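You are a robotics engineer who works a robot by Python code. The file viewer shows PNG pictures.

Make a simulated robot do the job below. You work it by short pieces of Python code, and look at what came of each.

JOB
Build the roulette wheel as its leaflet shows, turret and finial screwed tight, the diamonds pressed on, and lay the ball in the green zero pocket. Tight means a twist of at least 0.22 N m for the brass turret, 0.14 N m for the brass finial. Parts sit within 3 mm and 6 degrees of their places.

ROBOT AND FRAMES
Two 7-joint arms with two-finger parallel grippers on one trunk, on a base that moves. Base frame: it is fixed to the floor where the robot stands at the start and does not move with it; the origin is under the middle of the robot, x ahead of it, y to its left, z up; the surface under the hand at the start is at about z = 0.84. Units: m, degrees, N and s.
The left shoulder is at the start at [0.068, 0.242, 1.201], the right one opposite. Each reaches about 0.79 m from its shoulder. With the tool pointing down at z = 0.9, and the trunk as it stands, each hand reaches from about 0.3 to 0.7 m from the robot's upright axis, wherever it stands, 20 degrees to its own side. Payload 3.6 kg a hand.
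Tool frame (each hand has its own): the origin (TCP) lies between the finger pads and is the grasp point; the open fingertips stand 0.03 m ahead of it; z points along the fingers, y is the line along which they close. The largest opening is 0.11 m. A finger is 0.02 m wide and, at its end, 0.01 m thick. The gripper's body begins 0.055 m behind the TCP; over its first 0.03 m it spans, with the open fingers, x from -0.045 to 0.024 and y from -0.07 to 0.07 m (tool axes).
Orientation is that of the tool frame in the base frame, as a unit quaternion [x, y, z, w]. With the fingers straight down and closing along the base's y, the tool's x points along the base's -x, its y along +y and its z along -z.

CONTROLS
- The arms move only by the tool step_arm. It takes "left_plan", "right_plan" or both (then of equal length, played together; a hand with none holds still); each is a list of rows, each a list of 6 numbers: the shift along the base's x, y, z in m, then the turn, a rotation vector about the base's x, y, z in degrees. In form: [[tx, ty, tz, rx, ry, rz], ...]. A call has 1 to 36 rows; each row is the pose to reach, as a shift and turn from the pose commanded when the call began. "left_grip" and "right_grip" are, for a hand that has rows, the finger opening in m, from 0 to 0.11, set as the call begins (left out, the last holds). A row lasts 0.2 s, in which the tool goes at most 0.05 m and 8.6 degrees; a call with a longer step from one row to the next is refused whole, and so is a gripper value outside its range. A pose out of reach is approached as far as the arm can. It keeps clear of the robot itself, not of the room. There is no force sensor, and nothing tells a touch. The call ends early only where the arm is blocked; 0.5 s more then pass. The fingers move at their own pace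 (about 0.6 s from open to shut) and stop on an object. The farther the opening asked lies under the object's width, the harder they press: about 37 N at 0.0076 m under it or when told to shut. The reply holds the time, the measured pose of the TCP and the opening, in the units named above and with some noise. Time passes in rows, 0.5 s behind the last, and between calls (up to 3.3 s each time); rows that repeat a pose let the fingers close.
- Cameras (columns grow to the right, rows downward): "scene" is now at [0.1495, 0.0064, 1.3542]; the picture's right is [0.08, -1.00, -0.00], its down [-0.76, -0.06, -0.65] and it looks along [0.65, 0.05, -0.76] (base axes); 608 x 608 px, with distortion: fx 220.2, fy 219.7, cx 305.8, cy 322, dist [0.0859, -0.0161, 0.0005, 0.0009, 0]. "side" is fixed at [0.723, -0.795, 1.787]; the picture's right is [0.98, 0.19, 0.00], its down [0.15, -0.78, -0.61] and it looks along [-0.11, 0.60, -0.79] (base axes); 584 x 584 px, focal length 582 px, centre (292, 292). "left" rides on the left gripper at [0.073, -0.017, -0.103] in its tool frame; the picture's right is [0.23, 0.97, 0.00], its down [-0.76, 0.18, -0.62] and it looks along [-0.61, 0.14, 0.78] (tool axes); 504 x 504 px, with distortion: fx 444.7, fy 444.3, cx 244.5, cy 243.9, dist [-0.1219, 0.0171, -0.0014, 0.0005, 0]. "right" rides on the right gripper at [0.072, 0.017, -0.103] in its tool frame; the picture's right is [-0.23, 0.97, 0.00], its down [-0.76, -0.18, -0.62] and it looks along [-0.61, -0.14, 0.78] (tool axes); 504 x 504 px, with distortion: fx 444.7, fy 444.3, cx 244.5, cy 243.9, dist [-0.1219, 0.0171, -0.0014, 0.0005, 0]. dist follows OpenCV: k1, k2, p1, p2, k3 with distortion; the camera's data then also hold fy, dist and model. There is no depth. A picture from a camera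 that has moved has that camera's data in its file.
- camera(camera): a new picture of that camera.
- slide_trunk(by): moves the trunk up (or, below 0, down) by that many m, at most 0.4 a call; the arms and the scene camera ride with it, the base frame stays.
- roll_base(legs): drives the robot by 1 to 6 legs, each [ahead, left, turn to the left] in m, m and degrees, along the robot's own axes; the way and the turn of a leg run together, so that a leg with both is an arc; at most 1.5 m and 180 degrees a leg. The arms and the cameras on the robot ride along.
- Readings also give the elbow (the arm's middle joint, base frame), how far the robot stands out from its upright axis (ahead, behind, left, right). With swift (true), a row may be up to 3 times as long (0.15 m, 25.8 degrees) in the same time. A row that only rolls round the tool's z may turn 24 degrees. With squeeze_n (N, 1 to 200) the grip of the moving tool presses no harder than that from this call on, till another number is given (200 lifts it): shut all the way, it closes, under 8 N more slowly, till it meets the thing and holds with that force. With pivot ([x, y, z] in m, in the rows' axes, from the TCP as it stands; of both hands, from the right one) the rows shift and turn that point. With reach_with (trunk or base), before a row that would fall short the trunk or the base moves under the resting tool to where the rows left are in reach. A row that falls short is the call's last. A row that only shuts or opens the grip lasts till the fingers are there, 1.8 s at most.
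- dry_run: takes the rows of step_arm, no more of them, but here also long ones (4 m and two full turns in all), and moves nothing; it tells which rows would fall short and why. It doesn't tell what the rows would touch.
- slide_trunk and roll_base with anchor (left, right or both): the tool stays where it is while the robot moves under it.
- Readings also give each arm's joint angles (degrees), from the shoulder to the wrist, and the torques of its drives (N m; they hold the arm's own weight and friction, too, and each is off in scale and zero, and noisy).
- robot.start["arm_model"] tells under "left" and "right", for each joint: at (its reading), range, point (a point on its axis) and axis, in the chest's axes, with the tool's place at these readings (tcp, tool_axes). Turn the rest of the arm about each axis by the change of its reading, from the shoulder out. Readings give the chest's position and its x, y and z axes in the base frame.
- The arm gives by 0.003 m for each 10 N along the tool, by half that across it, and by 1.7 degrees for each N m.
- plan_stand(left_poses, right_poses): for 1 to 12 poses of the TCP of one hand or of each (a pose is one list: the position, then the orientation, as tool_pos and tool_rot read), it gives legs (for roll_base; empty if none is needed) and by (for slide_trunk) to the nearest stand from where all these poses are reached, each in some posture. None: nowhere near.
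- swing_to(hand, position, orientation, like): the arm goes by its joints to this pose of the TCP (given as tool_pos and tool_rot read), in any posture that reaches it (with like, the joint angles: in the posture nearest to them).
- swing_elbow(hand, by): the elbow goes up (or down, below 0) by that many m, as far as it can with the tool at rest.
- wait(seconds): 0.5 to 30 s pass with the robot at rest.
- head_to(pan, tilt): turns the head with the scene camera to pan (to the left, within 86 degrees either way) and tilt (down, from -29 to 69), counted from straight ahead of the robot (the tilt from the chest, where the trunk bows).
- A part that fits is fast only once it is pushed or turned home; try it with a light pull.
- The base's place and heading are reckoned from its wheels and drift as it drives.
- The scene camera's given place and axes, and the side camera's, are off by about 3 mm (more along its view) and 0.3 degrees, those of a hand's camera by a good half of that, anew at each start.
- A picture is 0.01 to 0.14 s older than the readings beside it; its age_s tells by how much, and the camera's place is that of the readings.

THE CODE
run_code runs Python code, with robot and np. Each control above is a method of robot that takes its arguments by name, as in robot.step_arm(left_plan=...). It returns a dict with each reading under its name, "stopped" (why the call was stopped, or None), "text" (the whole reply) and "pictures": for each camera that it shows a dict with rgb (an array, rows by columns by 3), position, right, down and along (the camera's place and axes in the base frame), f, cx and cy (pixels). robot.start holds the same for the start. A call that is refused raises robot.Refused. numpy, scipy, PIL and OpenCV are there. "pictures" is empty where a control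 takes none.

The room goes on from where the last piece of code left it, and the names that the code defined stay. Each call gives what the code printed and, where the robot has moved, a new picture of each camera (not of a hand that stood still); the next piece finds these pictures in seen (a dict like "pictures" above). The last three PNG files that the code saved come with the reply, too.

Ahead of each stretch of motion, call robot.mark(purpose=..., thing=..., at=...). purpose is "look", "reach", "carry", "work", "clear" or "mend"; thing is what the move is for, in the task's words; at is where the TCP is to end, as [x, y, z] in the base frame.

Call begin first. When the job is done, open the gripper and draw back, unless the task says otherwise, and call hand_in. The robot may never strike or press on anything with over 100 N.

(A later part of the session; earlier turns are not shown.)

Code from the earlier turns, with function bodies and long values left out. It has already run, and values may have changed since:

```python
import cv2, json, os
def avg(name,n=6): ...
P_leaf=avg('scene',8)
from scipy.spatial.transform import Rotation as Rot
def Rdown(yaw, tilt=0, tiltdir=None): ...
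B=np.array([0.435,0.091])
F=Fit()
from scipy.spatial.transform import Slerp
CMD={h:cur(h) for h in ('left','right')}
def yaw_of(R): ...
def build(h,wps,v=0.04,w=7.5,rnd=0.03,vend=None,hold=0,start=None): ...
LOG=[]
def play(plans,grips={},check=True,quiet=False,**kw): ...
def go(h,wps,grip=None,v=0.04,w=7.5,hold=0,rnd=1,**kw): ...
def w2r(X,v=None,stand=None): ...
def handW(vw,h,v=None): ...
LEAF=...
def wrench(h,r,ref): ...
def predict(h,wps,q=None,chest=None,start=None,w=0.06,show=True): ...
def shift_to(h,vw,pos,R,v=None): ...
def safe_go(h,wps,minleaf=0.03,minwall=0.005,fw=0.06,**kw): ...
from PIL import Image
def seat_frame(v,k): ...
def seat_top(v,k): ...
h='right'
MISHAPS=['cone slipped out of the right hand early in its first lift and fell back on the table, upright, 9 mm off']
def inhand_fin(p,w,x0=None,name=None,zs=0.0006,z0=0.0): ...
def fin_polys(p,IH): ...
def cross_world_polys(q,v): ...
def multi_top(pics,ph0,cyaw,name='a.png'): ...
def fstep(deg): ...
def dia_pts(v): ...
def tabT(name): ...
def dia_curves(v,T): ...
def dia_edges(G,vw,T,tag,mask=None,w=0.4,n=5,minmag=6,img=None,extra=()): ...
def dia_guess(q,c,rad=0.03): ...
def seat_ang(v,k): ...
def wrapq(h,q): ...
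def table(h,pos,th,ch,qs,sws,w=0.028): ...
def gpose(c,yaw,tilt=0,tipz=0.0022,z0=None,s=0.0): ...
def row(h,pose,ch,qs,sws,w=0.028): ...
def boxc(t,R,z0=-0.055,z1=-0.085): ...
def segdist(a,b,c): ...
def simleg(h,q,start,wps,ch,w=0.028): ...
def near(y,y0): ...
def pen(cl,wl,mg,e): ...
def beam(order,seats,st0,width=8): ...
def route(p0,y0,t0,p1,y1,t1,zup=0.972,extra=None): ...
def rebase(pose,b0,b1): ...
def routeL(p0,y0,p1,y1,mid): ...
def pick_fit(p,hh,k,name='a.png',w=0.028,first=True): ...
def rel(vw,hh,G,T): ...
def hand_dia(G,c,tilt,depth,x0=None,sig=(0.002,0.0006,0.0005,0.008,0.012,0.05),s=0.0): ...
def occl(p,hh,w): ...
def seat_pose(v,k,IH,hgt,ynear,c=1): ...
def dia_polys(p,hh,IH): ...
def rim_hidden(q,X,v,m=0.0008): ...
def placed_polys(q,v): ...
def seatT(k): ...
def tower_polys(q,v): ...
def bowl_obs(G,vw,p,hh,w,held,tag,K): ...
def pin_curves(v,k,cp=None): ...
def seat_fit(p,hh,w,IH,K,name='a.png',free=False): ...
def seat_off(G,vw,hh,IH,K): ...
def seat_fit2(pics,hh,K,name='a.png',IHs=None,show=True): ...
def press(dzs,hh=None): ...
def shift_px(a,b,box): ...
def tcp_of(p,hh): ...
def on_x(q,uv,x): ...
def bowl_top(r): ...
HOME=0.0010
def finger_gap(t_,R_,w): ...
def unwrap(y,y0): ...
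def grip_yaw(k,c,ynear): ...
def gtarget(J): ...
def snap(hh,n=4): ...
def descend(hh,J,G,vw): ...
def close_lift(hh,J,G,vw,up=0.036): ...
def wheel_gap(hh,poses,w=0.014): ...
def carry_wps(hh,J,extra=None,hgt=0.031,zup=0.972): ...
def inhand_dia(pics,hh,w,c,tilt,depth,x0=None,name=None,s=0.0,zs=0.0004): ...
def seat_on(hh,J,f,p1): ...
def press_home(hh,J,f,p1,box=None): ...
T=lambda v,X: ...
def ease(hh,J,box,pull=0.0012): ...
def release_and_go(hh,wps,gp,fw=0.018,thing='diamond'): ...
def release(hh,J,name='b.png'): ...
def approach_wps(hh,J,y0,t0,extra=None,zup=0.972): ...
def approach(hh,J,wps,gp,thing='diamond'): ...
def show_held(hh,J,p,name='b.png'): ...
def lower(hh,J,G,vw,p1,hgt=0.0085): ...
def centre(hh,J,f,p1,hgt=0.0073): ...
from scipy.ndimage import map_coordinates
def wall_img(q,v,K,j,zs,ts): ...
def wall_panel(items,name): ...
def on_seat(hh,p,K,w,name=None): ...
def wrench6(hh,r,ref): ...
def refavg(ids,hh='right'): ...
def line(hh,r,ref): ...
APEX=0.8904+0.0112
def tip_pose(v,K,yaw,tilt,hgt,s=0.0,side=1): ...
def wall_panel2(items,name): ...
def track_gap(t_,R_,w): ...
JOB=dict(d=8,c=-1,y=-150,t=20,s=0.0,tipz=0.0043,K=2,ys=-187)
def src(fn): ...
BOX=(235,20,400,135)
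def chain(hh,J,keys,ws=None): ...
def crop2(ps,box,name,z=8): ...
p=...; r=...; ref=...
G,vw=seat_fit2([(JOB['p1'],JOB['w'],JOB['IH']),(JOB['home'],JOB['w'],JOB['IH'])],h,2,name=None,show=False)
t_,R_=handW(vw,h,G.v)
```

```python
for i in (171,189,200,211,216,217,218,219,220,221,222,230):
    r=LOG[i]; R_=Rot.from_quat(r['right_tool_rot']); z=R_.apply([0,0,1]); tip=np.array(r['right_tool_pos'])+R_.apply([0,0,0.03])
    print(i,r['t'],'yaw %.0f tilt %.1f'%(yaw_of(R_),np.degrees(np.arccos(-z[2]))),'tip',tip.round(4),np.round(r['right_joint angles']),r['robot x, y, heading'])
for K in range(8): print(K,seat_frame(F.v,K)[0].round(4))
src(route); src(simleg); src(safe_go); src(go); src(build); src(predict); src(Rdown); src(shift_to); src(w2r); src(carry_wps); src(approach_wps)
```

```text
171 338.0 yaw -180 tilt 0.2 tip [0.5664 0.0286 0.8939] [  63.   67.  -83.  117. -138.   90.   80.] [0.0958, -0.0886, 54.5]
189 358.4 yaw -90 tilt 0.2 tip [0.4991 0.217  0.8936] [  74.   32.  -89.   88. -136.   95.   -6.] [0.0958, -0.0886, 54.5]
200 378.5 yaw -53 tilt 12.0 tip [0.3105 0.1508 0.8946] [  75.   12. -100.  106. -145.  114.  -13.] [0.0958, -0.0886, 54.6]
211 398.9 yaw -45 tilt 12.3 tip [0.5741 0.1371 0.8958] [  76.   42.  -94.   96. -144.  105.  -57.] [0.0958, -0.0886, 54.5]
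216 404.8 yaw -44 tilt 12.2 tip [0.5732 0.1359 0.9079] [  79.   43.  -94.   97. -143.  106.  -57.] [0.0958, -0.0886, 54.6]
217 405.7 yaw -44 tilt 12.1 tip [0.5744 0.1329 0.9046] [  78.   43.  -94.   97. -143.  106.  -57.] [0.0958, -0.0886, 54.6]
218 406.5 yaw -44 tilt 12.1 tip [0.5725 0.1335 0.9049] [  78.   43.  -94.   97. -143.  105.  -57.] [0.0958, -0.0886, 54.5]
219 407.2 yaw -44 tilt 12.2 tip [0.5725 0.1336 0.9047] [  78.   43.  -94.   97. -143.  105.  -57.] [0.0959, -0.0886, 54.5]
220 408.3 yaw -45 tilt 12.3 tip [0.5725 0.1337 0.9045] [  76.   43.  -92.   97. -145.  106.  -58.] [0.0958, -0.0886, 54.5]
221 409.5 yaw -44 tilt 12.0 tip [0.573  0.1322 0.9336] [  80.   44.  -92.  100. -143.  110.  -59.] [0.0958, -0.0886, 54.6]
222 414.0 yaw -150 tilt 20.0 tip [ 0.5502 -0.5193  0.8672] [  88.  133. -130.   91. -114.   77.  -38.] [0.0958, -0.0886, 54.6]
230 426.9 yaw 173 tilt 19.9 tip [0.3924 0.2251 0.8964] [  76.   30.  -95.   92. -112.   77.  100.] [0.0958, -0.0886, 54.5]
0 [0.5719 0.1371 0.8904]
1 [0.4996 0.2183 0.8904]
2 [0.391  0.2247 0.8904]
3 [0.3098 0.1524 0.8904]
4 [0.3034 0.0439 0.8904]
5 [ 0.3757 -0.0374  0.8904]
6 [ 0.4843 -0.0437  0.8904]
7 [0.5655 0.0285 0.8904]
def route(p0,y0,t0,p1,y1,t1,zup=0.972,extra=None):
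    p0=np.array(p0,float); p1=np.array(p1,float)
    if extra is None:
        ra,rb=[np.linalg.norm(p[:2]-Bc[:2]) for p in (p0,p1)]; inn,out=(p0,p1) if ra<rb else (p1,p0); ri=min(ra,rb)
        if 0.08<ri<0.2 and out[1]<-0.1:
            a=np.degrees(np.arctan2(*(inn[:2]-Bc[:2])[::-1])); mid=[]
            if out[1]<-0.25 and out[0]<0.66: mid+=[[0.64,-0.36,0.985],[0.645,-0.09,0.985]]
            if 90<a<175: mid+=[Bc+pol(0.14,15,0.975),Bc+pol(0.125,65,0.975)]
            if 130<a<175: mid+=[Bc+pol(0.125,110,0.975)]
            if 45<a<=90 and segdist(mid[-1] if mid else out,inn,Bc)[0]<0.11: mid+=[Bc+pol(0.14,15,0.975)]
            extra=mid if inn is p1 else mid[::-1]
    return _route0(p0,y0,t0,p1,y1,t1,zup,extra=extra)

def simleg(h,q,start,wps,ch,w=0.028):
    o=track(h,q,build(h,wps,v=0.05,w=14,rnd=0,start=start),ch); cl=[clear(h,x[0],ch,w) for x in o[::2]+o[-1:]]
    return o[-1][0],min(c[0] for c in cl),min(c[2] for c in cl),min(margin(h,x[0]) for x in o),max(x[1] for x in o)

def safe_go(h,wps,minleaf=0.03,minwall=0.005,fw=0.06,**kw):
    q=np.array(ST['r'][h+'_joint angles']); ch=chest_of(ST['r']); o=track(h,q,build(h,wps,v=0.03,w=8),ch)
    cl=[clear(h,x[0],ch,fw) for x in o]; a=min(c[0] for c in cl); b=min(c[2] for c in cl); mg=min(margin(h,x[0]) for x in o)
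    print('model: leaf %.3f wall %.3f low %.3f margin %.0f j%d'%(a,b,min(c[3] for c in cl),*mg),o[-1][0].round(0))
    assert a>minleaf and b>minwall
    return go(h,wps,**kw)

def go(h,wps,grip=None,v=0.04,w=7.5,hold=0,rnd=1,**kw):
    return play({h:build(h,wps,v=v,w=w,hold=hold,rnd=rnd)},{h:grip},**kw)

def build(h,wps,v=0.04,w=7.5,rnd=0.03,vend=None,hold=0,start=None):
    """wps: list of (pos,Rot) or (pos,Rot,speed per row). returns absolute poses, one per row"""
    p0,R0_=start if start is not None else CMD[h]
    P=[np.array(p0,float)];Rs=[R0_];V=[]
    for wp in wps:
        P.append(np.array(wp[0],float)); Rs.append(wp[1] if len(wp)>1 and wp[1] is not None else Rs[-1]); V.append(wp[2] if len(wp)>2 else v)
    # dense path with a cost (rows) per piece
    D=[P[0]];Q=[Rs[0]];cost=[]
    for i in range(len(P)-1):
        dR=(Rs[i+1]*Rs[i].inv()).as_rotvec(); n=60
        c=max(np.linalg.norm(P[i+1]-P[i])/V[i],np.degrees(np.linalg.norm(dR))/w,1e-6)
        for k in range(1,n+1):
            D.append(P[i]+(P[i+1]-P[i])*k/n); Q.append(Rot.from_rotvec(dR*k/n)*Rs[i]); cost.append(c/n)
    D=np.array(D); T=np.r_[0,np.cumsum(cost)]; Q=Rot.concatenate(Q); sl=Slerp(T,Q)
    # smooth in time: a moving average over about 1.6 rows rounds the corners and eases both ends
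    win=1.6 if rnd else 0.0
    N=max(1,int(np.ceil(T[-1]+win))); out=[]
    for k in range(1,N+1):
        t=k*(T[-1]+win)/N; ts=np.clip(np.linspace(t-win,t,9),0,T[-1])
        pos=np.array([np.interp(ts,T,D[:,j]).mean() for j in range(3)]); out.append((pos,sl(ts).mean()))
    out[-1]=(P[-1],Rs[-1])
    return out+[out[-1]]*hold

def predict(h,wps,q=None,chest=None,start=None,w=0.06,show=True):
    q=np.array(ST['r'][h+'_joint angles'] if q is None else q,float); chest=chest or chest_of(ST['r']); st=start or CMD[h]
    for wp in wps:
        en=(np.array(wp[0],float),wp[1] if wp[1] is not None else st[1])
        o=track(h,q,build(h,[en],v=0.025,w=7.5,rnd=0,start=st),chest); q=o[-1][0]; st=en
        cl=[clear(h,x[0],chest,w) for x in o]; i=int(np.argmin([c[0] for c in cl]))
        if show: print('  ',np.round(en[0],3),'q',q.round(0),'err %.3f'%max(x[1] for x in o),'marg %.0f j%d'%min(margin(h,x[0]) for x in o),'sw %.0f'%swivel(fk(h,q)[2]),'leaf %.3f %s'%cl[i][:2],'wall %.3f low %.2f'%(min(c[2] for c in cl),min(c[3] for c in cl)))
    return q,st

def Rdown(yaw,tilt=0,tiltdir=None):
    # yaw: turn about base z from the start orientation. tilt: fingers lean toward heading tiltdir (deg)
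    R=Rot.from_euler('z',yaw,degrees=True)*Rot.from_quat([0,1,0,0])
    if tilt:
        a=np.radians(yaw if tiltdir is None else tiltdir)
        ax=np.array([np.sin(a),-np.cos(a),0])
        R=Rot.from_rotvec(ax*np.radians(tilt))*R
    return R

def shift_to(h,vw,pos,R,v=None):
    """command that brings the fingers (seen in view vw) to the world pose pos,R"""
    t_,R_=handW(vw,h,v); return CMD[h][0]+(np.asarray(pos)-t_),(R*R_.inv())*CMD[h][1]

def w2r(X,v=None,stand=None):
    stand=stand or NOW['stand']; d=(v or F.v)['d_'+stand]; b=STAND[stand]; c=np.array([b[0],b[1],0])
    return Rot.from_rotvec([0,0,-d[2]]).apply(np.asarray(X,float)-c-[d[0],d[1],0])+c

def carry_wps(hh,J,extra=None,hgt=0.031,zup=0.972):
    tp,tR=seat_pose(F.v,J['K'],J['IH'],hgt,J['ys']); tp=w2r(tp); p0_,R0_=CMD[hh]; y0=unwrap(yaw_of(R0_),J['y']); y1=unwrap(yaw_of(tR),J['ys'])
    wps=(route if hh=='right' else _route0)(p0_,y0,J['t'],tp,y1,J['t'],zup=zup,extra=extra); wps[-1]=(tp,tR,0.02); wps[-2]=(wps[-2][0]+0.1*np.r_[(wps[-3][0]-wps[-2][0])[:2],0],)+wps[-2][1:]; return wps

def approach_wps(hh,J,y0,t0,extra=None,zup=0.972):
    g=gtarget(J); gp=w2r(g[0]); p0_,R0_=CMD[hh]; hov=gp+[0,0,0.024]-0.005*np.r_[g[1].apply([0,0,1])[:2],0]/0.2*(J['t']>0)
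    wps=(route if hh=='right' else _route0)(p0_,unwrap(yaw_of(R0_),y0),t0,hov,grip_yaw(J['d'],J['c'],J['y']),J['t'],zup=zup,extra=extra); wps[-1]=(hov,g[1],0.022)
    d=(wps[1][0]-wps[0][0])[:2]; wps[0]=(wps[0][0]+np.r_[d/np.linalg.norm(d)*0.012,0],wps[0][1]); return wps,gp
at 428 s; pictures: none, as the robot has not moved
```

```python
ZF=CMD[h][0][2]; JOB['free']=JOB['pull2']; JOB['ref2']=JOB['rp2']
robot.mark(purpose='mend',thing='diamond',at=[float(x) for x in CMD[h][0]-[0,0,0.002]])
r=press((0.002,0.005,0.008,0.0103),h); print('F',wrench(h,r,JOB['ref']),wrench(h,r,JOB['ref2']),r[h+'_tool_pos'],r[h+'_gripper_width'])
p=avg(h,3); JOB['home2']=p
r=press((-0.0045,-0.0078),h); print('F',wrench(h,r,JOB['ref']),wrench(h,r,JOB['ref2']),r[h+'_tool_pos'],r[h+'_gripper_width'],'cmd from free mm',(CMD[h][0][2]-ZF)*1e3)
p=avg(h,6); JOB['zero2']=p
for k in ('free','home2','zero2'):
    G,vw=seat_fit2([(JOB['p1'],JOB['w'],JOB['IH']),(JOB[k],JOB['w'],JOB['IH'])],h,2,name=None,show=False); print(k,end=' '); seat_off(G,vw,h,JOB['IH'],2)
crop2([JOB['home'],JOB['home2'],JOB['zero2']],(205,125,275,205),'a.png',7)
```

```text
F [ 2.2 -4.8 19.6] [ 2.  -4.5 20.4] [0.4019, 0.2249, 0.9242] 0.0126
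F [-0.5 -1.7  1.2] [-0.7 -1.4  2. ] [0.4018, 0.2251, 0.9243] 0.0125 cmd from free mm -2.4999999999999467
free foot from seat mm [ 0.1  -0.13  3.03] (toward camera 0.11, across 0.12) yaw 0.12 lean [-0.05 -0.18]
home2 foot from seat mm [ 0.37 -0.05  1.46] (toward camera 0.37, across 0.00) yaw -0.01 lean [ 0.07 -0.33]
zero2 foot from seat mm [0.19 0.08 1.34] (toward camera 0.18, across -0.10) yaw 0.07 lean [ 0.04 -0.11]
at 430 s; pictures: scene, side, a.png
```

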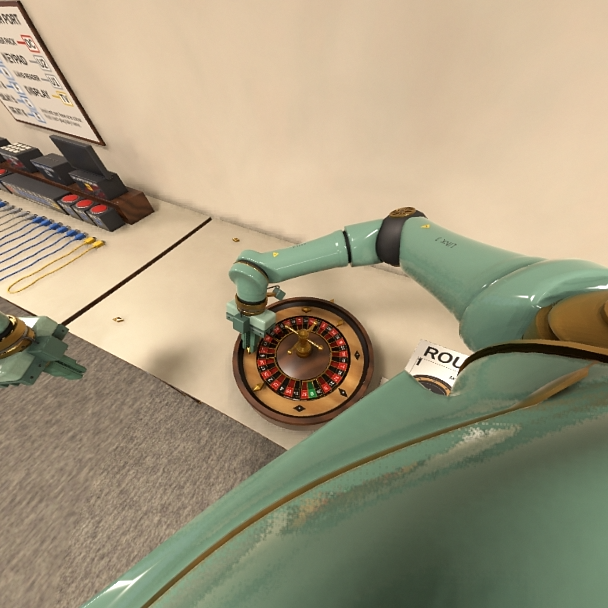

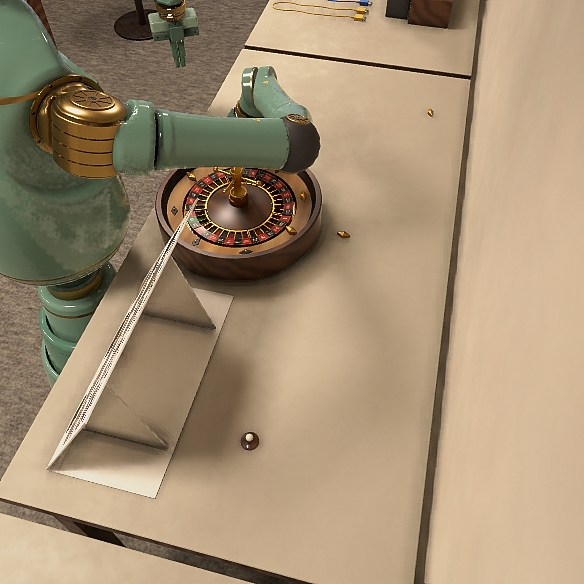

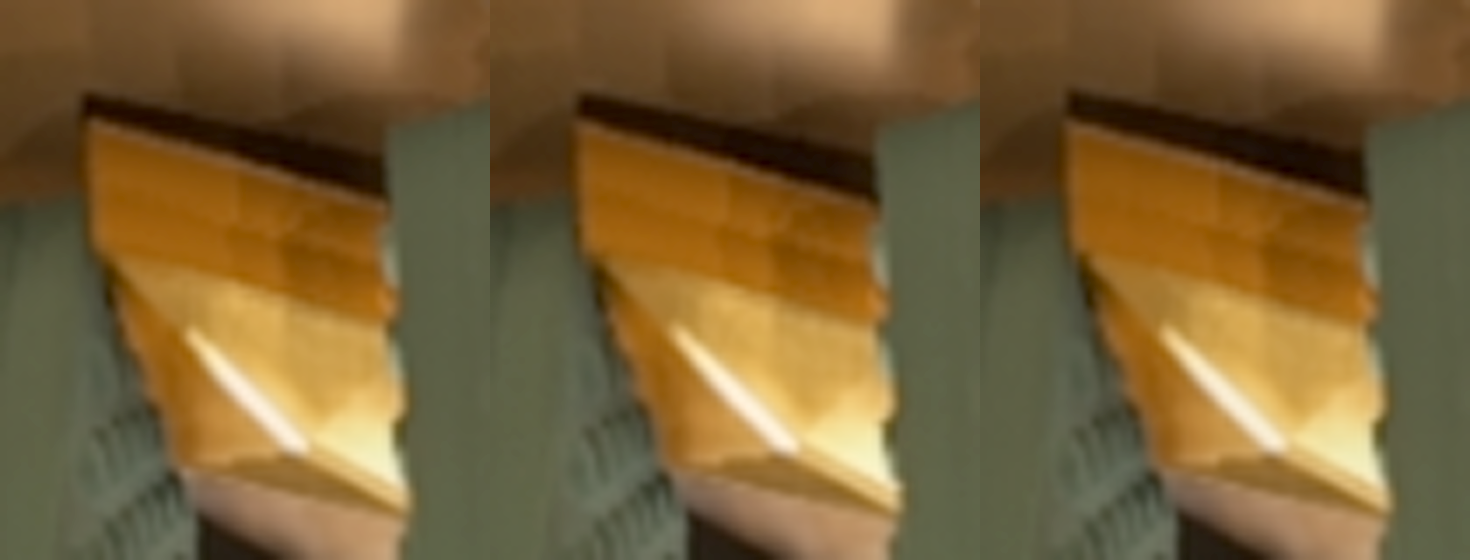

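```python
robot.mark(purpose='work',thing='diamond',at=[float(x) for x in CMD[h][0]+[0,0,0.001]])
r=press((-0.0015,-0.0026),h); print('F',wrench(h,r,JOB['ref']),wrench(h,r,JOB['ref2']),r[h+'_tool_pos'],'cmd from free mm',(CMD[h][0][2]-ZF)*1e3)
p=avg(h,6); JOB['pull3']=p
G,vw=seat_fit2([(JOB['p1'],JOB['w'],JOB['IH']),(p,JOB['w'],JOB['IH'])],h,2,name=None,show=False); seat_off(G,vw,h,JOB['IH'],2)
print(shift_px(JOB['zero2'],p,BOX))
crop2([JOB['free'],JOB['zero2'],p],(205,125,275,205),'a.png',7)
```

```text
F [ 1.1 -2.2 -2.3] [ 0.9 -1.9 -1.5] [0.4012, 0.2239, 0.9259] cmd from free mm 0.10000000000010001
foot from seat mm [0.24 0.11 2.65] (toward camera 0.23, across -0.14) yaw -0.01 lean [-0.19  0.07]
[-1.14 -3.48]
at 430 s; pictures: scene, side, a.png
```

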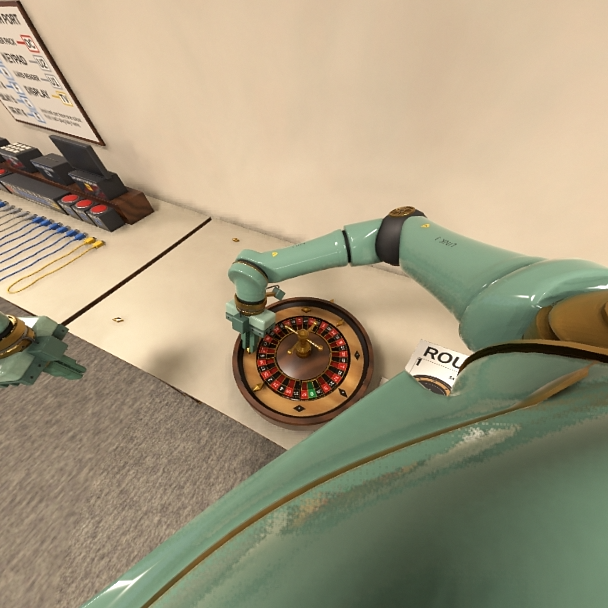

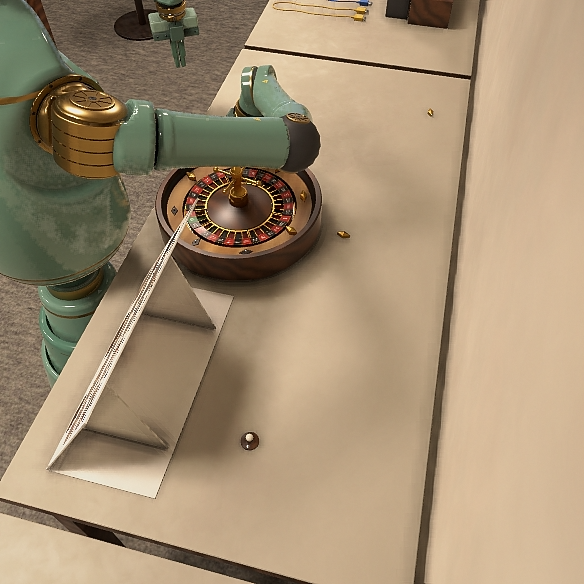

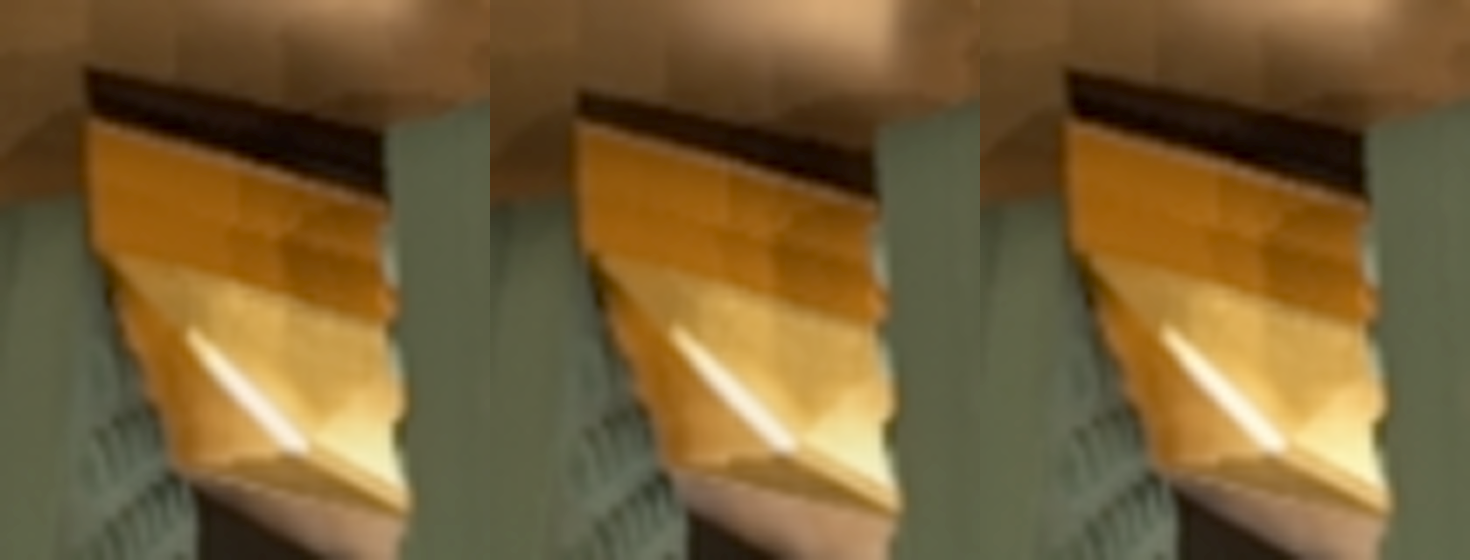

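```python
MISHAPS.append('second test pull lifted the diamond on seat 2 by 1.3 mm after a 20 N press')
GRIP2=(CMD[h][0].copy(),CMD[h][1])
robot.mark(purpose='mend',thing='diamond',at=[float(x) for x in CMD[h][0]])
r=play({h:[CMD[h]]},{h:0.0165},quiet=True); print('F',wrench(h,r,JOB['ref']),r[h+'_tool_pos'],r[h+'_gripper_width'])
p=avg(h,8); JOB['open']=p; JOB['ropen']=r
G,vw=on_seat(h,p,2,0.0165)
crop2([JOB['zero2'],JOB['pull3'],p],(205,125,275,205),'a.png',7)
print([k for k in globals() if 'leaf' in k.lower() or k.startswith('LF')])
```

```text
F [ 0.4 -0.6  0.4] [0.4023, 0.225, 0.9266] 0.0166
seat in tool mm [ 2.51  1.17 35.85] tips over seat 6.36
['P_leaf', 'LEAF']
at 431 s; pictures: scene, right, side, a.png
```

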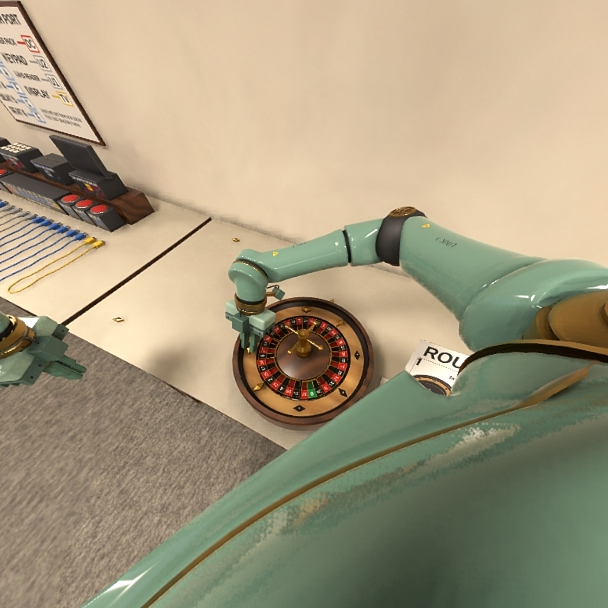

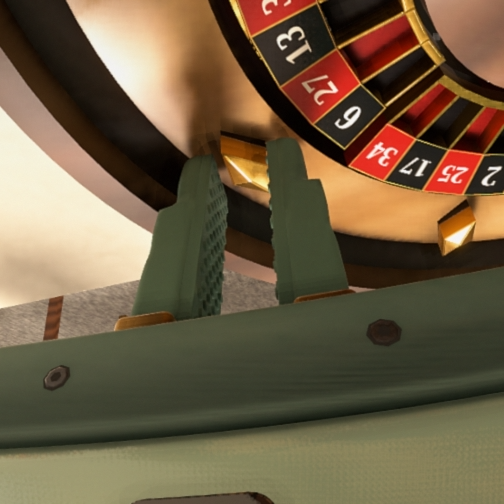

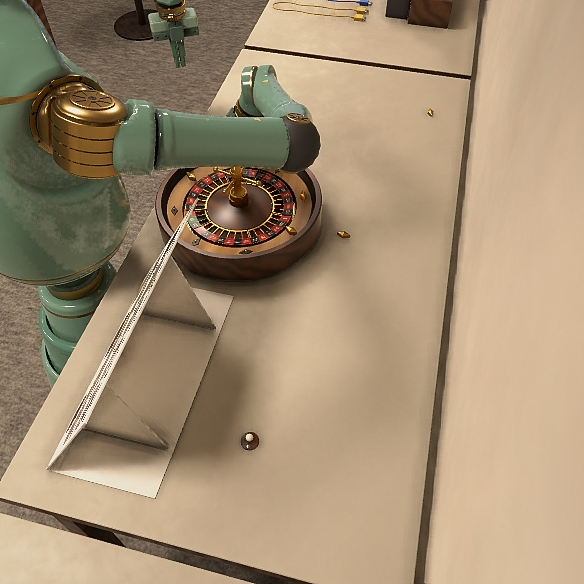

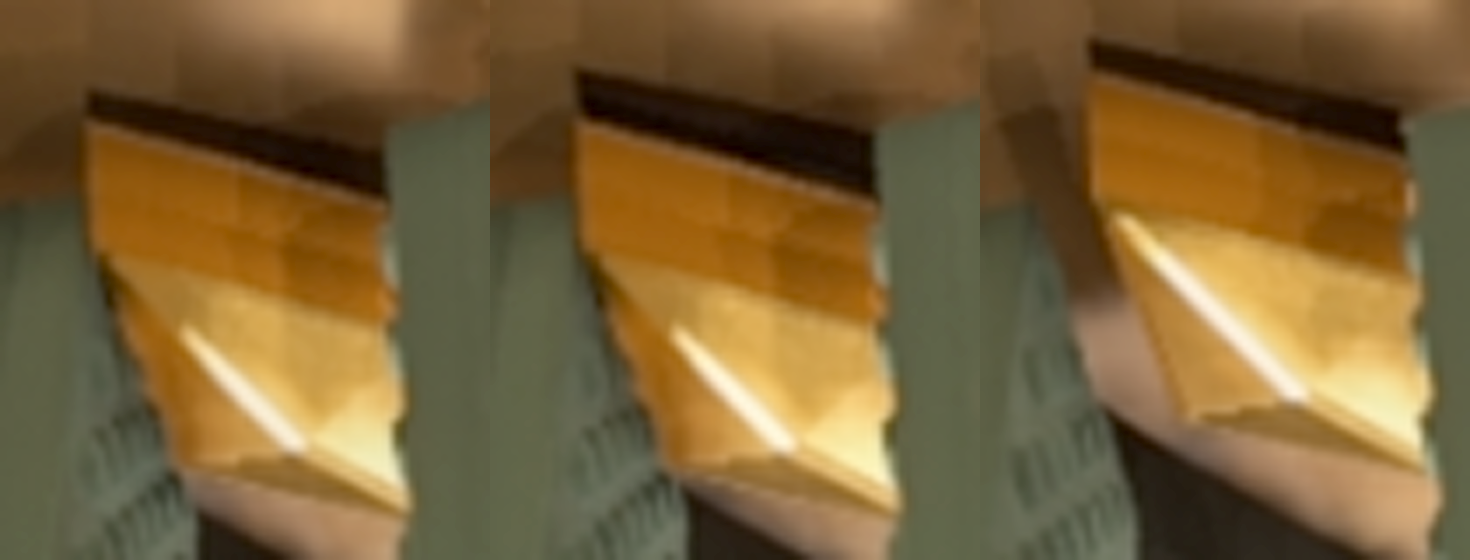

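```python
def edge_y(p,xs,y0,y1,sign,slope=0.27):
    g=p['rgb'][...,0].astype(float); ys=np.arange(y0,y1,0.05)
    pr=np.mean([map_coordinates(g,[ys+slope*(x-xs[0]),np.full_like(ys,x)],order=3) for x in xs],0); d=np.gradient(pr)*sign
    i=int(np.argmax(d)); w=np.clip(d-0.5*d[i],0,None); w[abs(np.arange(len(w))-i)>40]=0; return (w*ys).sum()/w.sum()
xs=np.arange(224,250)
for k in ('p2','on','home','pull','free','home2','zero2','pull3','open'):
    p=JOB[k]; a=edge_y(p,xs,134 if k=='open' else 140,149,1); b=edge_y(p,xs,120,a-1,-1)
    print(k,'diamond foot edge %.2f  seat bottom edge %.2f  band %.2f'%(a,b,a-b))
print(type(P_leaf),type(LEAF))
```

```text
p2 diamond foot edge 143.25  seat bottom edge 120.64  band 22.61
on diamond foot edge 143.26  seat bottom edge 137.95  band 5.31
home diamond foot edge 143.30  seat bottom edge 138.58  band 4.73
pull diamond foot edge 143.30  seat bottom edge 138.63  band 4.67
free diamond foot edge 143.26  seat bottom edge 134.65  band 8.61
home2 diamond foot edge 143.65  seat bottom edge 138.36  band 5.29
zero2 diamond foot edge 143.44  seat bottom edge 138.05  band 5.39
pull3 diamond foot edge 143.38  seat bottom edge 134.82  band 8.57
open diamond foot edge 135.47  seat bottom edge 130.40  band 5.08
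<class 'dict'> <class 'numpy.ndarray'>
at 431 s; pictures: none, as the robot has not moved
```

```python
print(P_leaf.keys(),P_leaf['rgb'].shape,LEAF)
import os; print([x for x in os.listdir('.') if x.endswith('.png')])
im=P_leaf['rgb']; Image.fromarray(cv2.resize(np.clip(im,0,255).astype(np.uint8),None,fx=2.4,fy=2.4,interpolation=cv2.INTER_CUBIC)).save('a.png')
G,vw=seat_fit2([(JOB['p1'],JOB['w'],JOB['IH']),(JOB['open'],0.0165,None)],h,2,name=None,show=False)
tg=shift_to(h,vw,*tip_pose(G.v,2,173,8,0.006,s=0.003,side=-1),G.v); print((tg[0]-CMD[h][0])*1e3)
predict(h,[(CMD[h][0]+[0,0,0.012],None),tg,(tg[0]-[0,0,0.02],tg[1])],w=0.002); print(wheel_gap(h,[tg],0.0))
```

```text
dict_keys(['position', 'right', 'down', 'along', 'f', 'cx', 'cy', 'fy', 'dist', 'model', 'age_s', 'rgb', '_f']) (608, 608, 3) [[ 0.283  -0.113   0.84  ]
 [ 0.2824 -0.1229  0.84  ]
 [ 0.2818 -0.1327  0.84  ]
 ...
 [ 0.4437 -0.4537  0.856 ]
 [ 0.448  -0.4542  0.84  ]
 [ 0.448  -0.4542  0.84  ]]
['a.png', 'c.png', 'scene.png', 'm.png', 'side.png', 'b.png', 'right.png']
[-9.275  -2.8165 11.7196]
   [0.401 0.222 0.938] q [  78.   30.  -95.   94. -111.   79.  101.] err 0.000 marg 50 j4 sw -90 leaf 0.066 upper wall 0.249 low 0.14
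   [0.392 0.22  0.938] q [  83.   25. -101.   97. -122.   84.  111.] err 0.000 marg 42 j5 sw -85 leaf 0.070 upper wall 0.254 low 0.15
   [0.392 0.22  0.918] q [  81.   25. -101.   96. -123.   82.  111.] err 0.000 marg 41 j5 sw -85 leaf 0.069 upper wall 0.265 low 0.13
gap to turret 0.019, to rim 0.012
at 431 s; pictures: a.png
```

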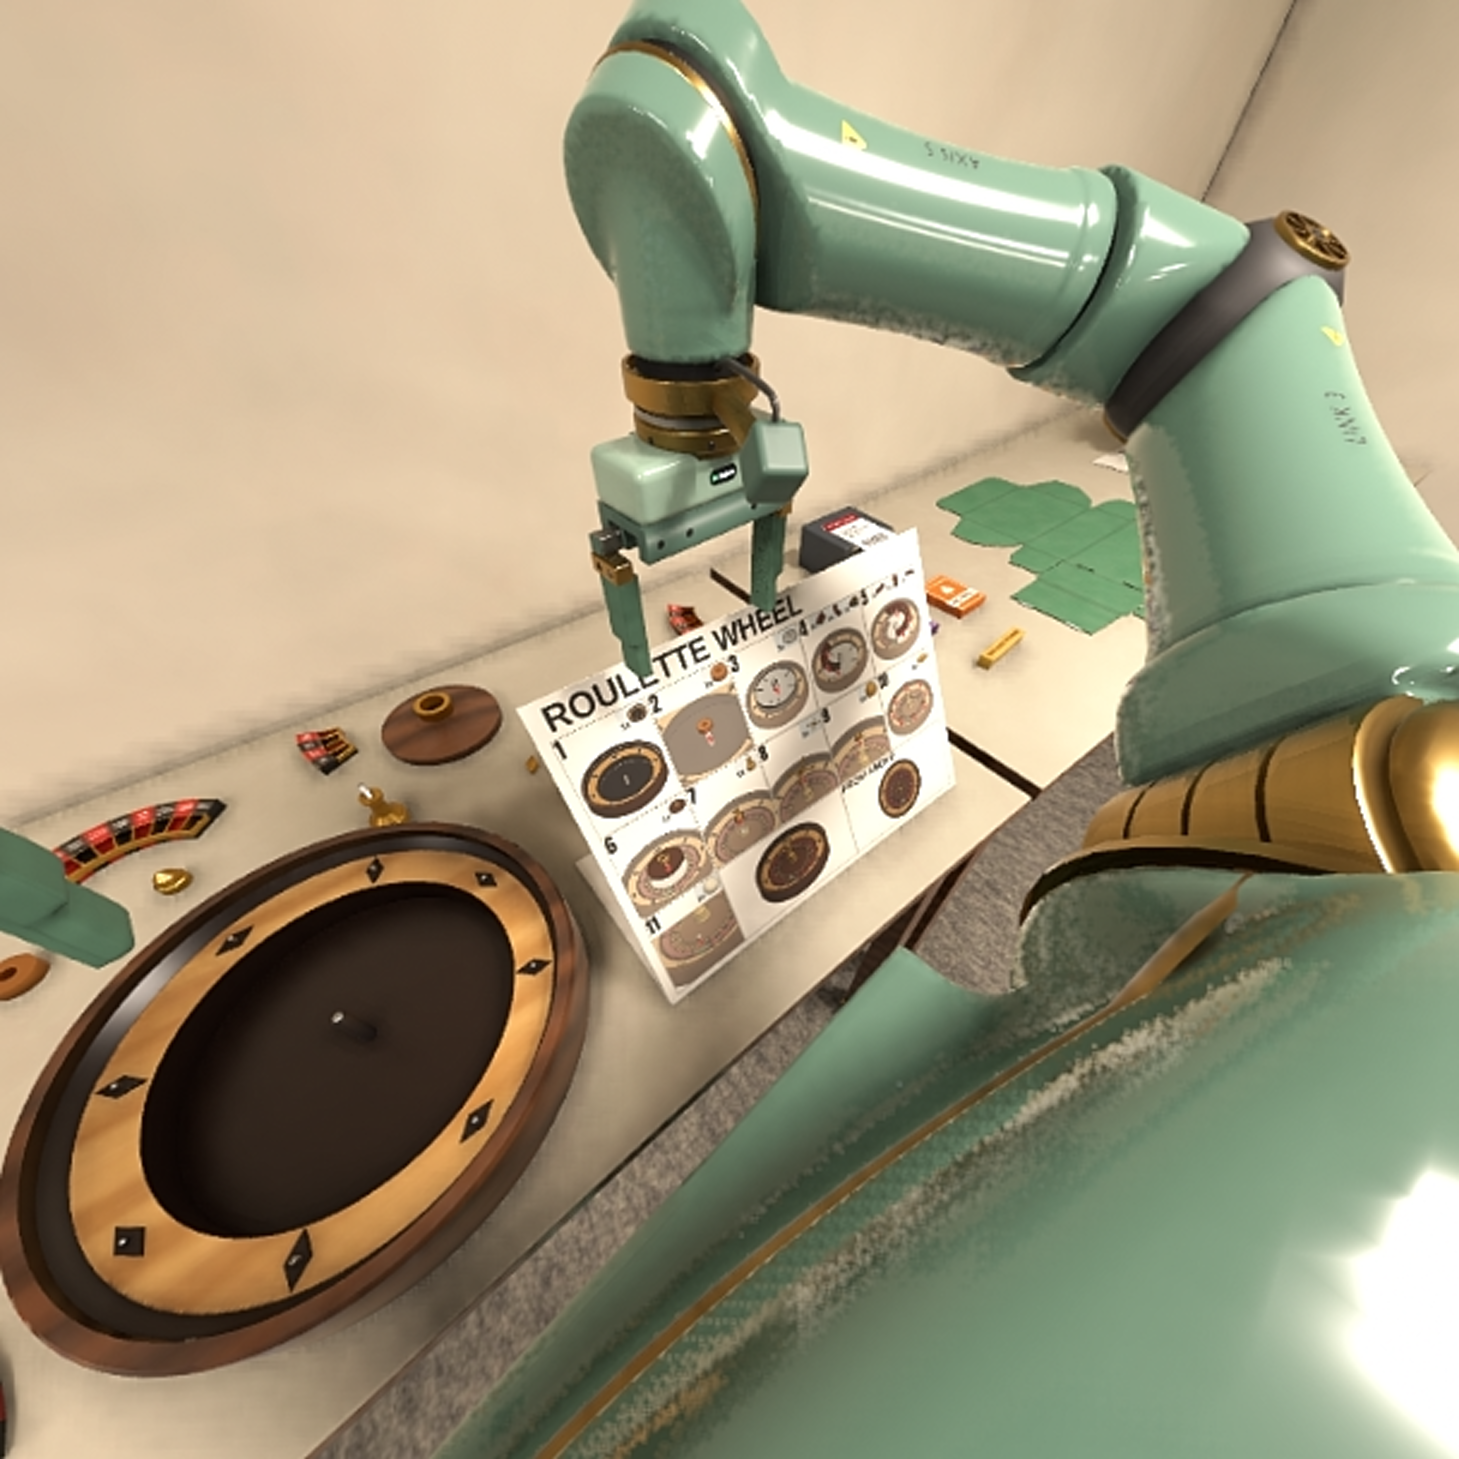

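```python
robot.mark(purpose='work',thing='diamond',at=[float(x) for x in tg[0]-[0,0,0.004]])
p0_,R0_=CMD[h]; Rm=Slerp([0,1],Rot.concatenate([R0_,tg[1]]))
tipc=lambda t,R:t+R.apply([0,0,0.03])
a=tipc(p0_,R0_); b=tipc(*tg)
rows=[]
for k,(u,dz) in enumerate([(0,0.005),(0.15,0.012),(0.6,None),(1,None)]):
    R_=Rm(u); c=a+(b-a)*u; c[2]=a[2]+dz if dz else b[2]; rows.append((c-R_.apply([0,0,0.03]),R_))
print([(np.round((tipc(*x)-a)*1e3,1)) for x in rows])
r=play({h:rows},quiet=True)
r=play({h:[CMD[h]]},{h:0.0},quiet=True); REF=r; print(r[h+'_gripper_width'],r[h+'_tool_pos'])
p=avg(h,4); JOB['hov']=p; G,vw=on_seat(h,p,2,0.0)
```

```text
[array([0., 0., 5.]), array([-0.5, -0.6, 12. ]), array([-2. , -2.3, 10.2]), array([-3.3, -3.8, 10.2])]
0.0 [0.3917, 0.2223, 0.9394]
seat in tool mm [ 4.78 -3.41 47.7 ] tips over seat 18.18
at 433 s; pictures: scene, right, side
```

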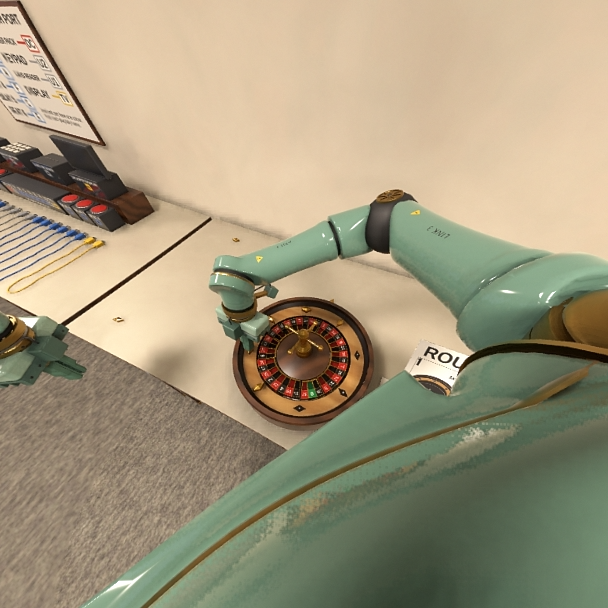

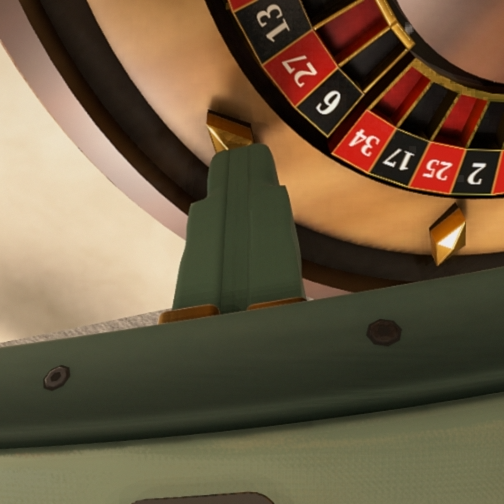

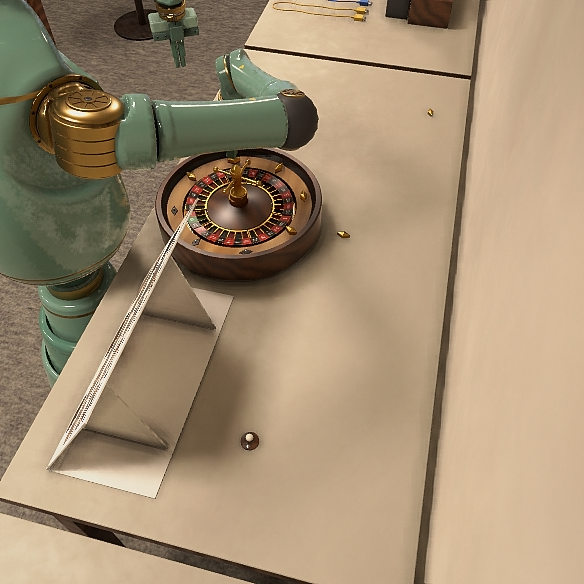

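```python
Z0=CMD[h][0][2]
r=press((0.003,0.006,0.009,0.012,0.015),h); F1=wrench(h,r,REF); print('F',F1,r[h+'_tool_pos'],r['stopped']); p1_=avg(h,3); JOB['tp1']=p1_
if not r['stopped'] and 12<F1[2]<35:
    d=float(np.clip((42-F1[2])/2600,0.002,0.009)); r=press((d/2,d),h); print(d,'F',wrench(h,r,REF),r[h+'_tool_pos'],r['stopped']); JOB['tp2']=avg(h,3)
    D=Z0-CMD[h][0][2]; r=press((-D*0.4,-D*0.75,-D),h); print('F',wrench(h,r,REF),r[h+'_tool_pos']); JOB['hov2']=avg(h,6)
for k in ('tp1','tp2','hov2'):
    if k in JOB: print(k,end=' '); on_seat(h,JOB[k],2,0.0)
crop2([JOB[k] for k in ('hov','tp2','hov2')],(195,100,265,180),'a.png',7)
```

```text
F [ 1.5 -6.  26.3] [0.3918, 0.2222, 0.9334] None
0.0060384615384615386 F [ 2.4 -8.  37.9] [0.3917, 0.2221, 0.9332] None
F [ 0.1  0.2 -0.3] [0.3903, 0.2227, 0.94]
tp1 seat in tool mm [ 3.52 -3.65 41.28] tips over seat 11.65
tp2 seat in tool mm [ 3.68 -3.77 41.15] tips over seat 11.53
hov2 seat in tool mm [ 5.73 -3.93 47.02] tips over seat 17.65
at 436 s; pictures: scene, side, a.png
```

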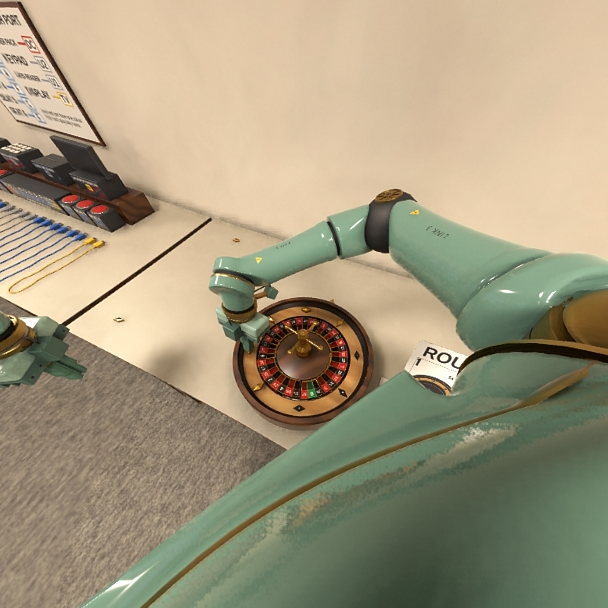

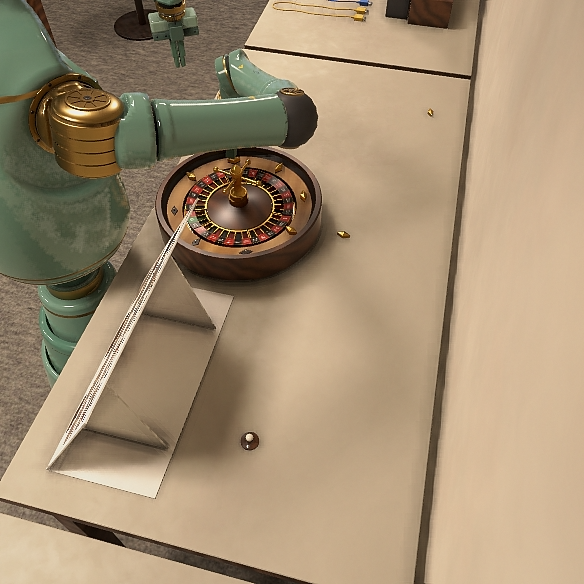

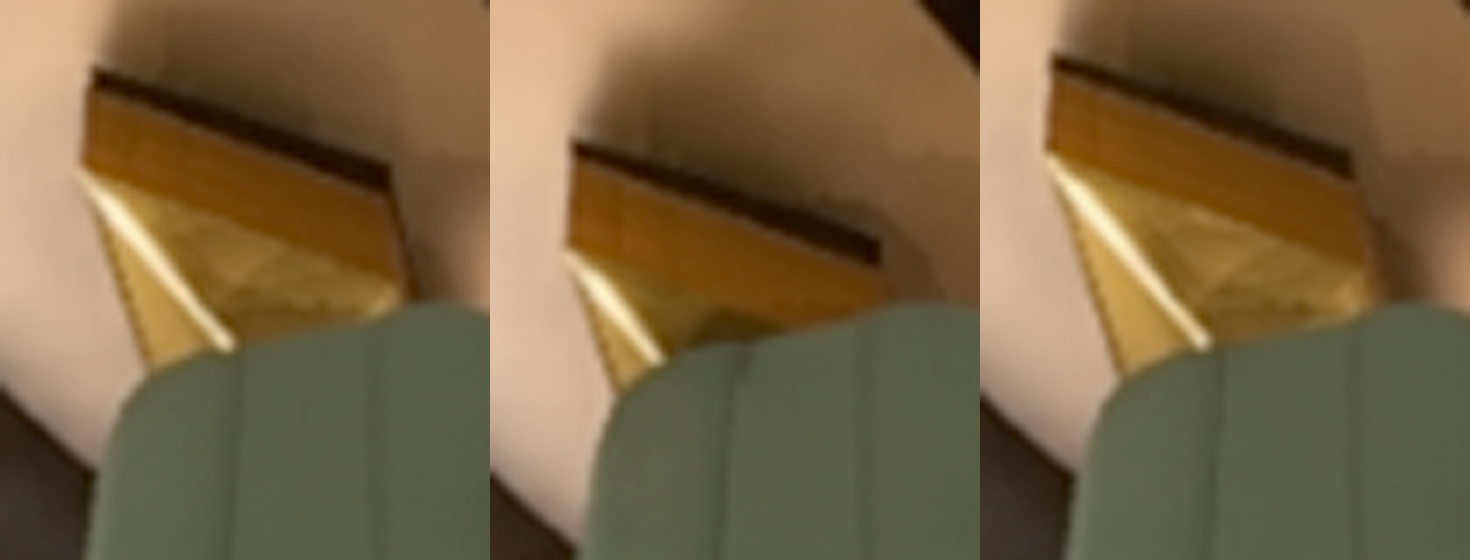

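```python
G,vw=seat_fit2([(JOB['p1'],JOB['w'],JOB['IH']),(JOB['hov2'],0.0,None)],h,2,name=None,show=False)
tg=shift_to(h,vw,*seat_pose(G.v,2,JOB['IH'],HOME+0.0013,JOB['ys']),G.v); print('vs old grip pose mm',(tg[0]-GRIP2[0])*1e3)
robot.mark(purpose='reach',thing='diamond',at=[float(x) for x in tg[0]])
p0_,R0_=CMD[h]; Rm=Slerp([0,1],Rot.concatenate([R0_,tg[1]])); a=tipc(p0_,R0_); b=tipc(*tg); rows=[]
for u,z in [(0.35,a[2]+0.001),(0.75,a[2]+0.001),(1,a[2]),(1,b[2]+0.006),(1,b[2]+0.0015),(1,b[2])]:
    R_=Rm(u); c=a+(b-a)*u; c[2]=z; rows.append((c-R_.apply([0,0,0.03]),R_))
r=play({h:rows},{h:0.018},quiet=True); REF=r; print(r[h+'_gripper_width'],r[h+'_tool_pos'])
p=avg(h,8); JOB['re0']=p
G,vw=seat_fit2([(JOB['p1'],JOB['w'],JOB['IH']),(p,0.018,None)],h,2,name=None,show=False); seat_off(G,vw,h,JOB['IH'],2)
crop2([JOB['zero2'],JOB['open'],p],(195,115,285,205),'a.png',6)
```

```text
vs old grip pose mm [ 1.0296 -0.5142 -2.4123]
0.018 [0.4012, 0.2234, 0.9247]
foot from seat mm [ 0.38 -0.1   1.15] (toward camera 0.39, across 0.06) yaw 0.37 lean [ 0.03 -0.2 ]
at 438 s; pictures: scene, right, side, a.png
```

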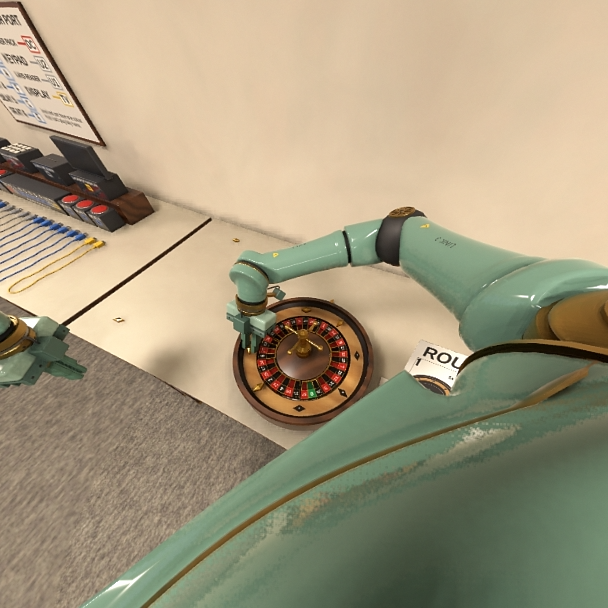

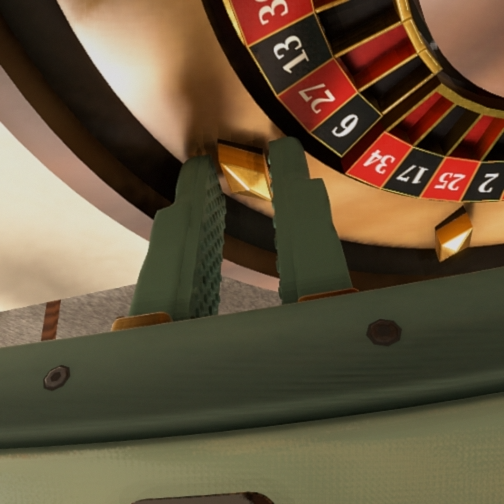

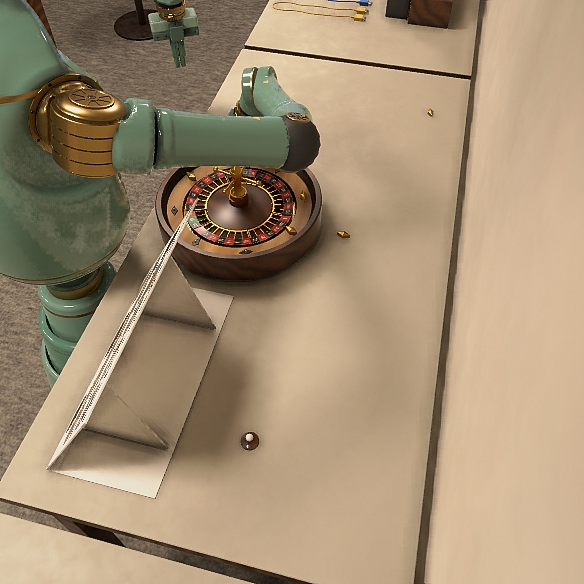

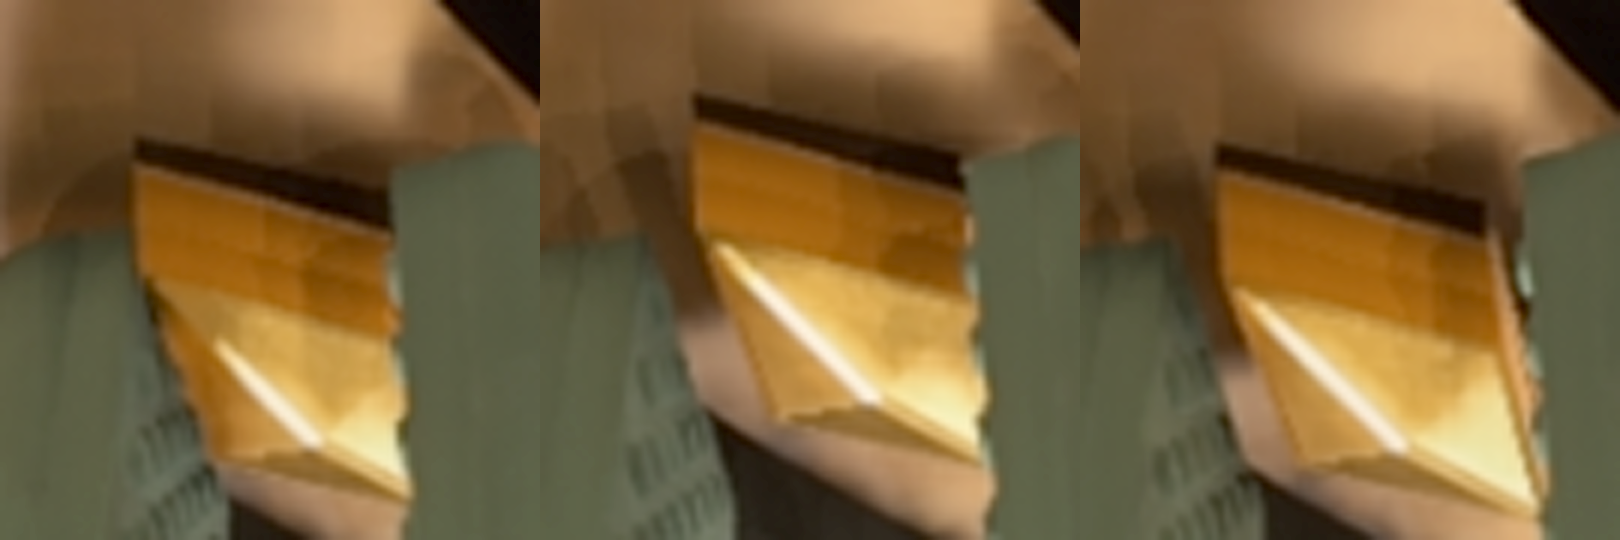

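```python
print('free?',wrench(h,REF,JOB['ropen']),CMD[h][0])
robot.mark(purpose='work',thing='diamond',at=[float(x) for x in CMD[h][0]])
r=play({h:[CMD[h]]},{h:0.0},quiet=True,squeeze_n=10); print('closed',r[h+'_gripper_width'],'F',wrench(h,r,REF)); 
p=avg(h,6); JOB['re1']=p; print('shift',shift_px(JOB['re0'],p,BOX))
def band(p):
    a=edge_y(p,xs,140,149,1); b=edge_y(p,xs,125,a-1,-1); return round(a,2),round(b,2),round(a-b,2)
print(band(JOB['re0']),band(p))
assert r[h+'_gripper_width']<0.0145
r=press((-0.0009,),h); p=avg(h,6); JOB['re2']=p; print('0.9 mm: F',wrench(h,r,REF),r[h+'_tool_pos'],'shift',shift_px(JOB['re1'],p,BOX),band(p))
crop2([JOB['re0'],JOB['re1'],p],(205,125,275,205),'a.png',7)
```

```text
free? [0.  0.4 0.4] [0.4019 0.222  0.924 ]
closed 0.0132 F [-1.6  1.4  0.5]
shift [-0.6  -0.47]
(np.float64(144.15), np.float64(139.24), np.float64(4.9)) (np.float64(144.08), np.float64(139.07), np.float64(5.02))
0.9 mm: F [-2.8  3.4 -3.2] [0.4008, 0.2238, 0.9237] shift [-0.1  -0.04] (np.float64(144.1), np.float64(139.09), np.float64(5.01))
at 439 s; pictures: scene, right, side, a.png
```

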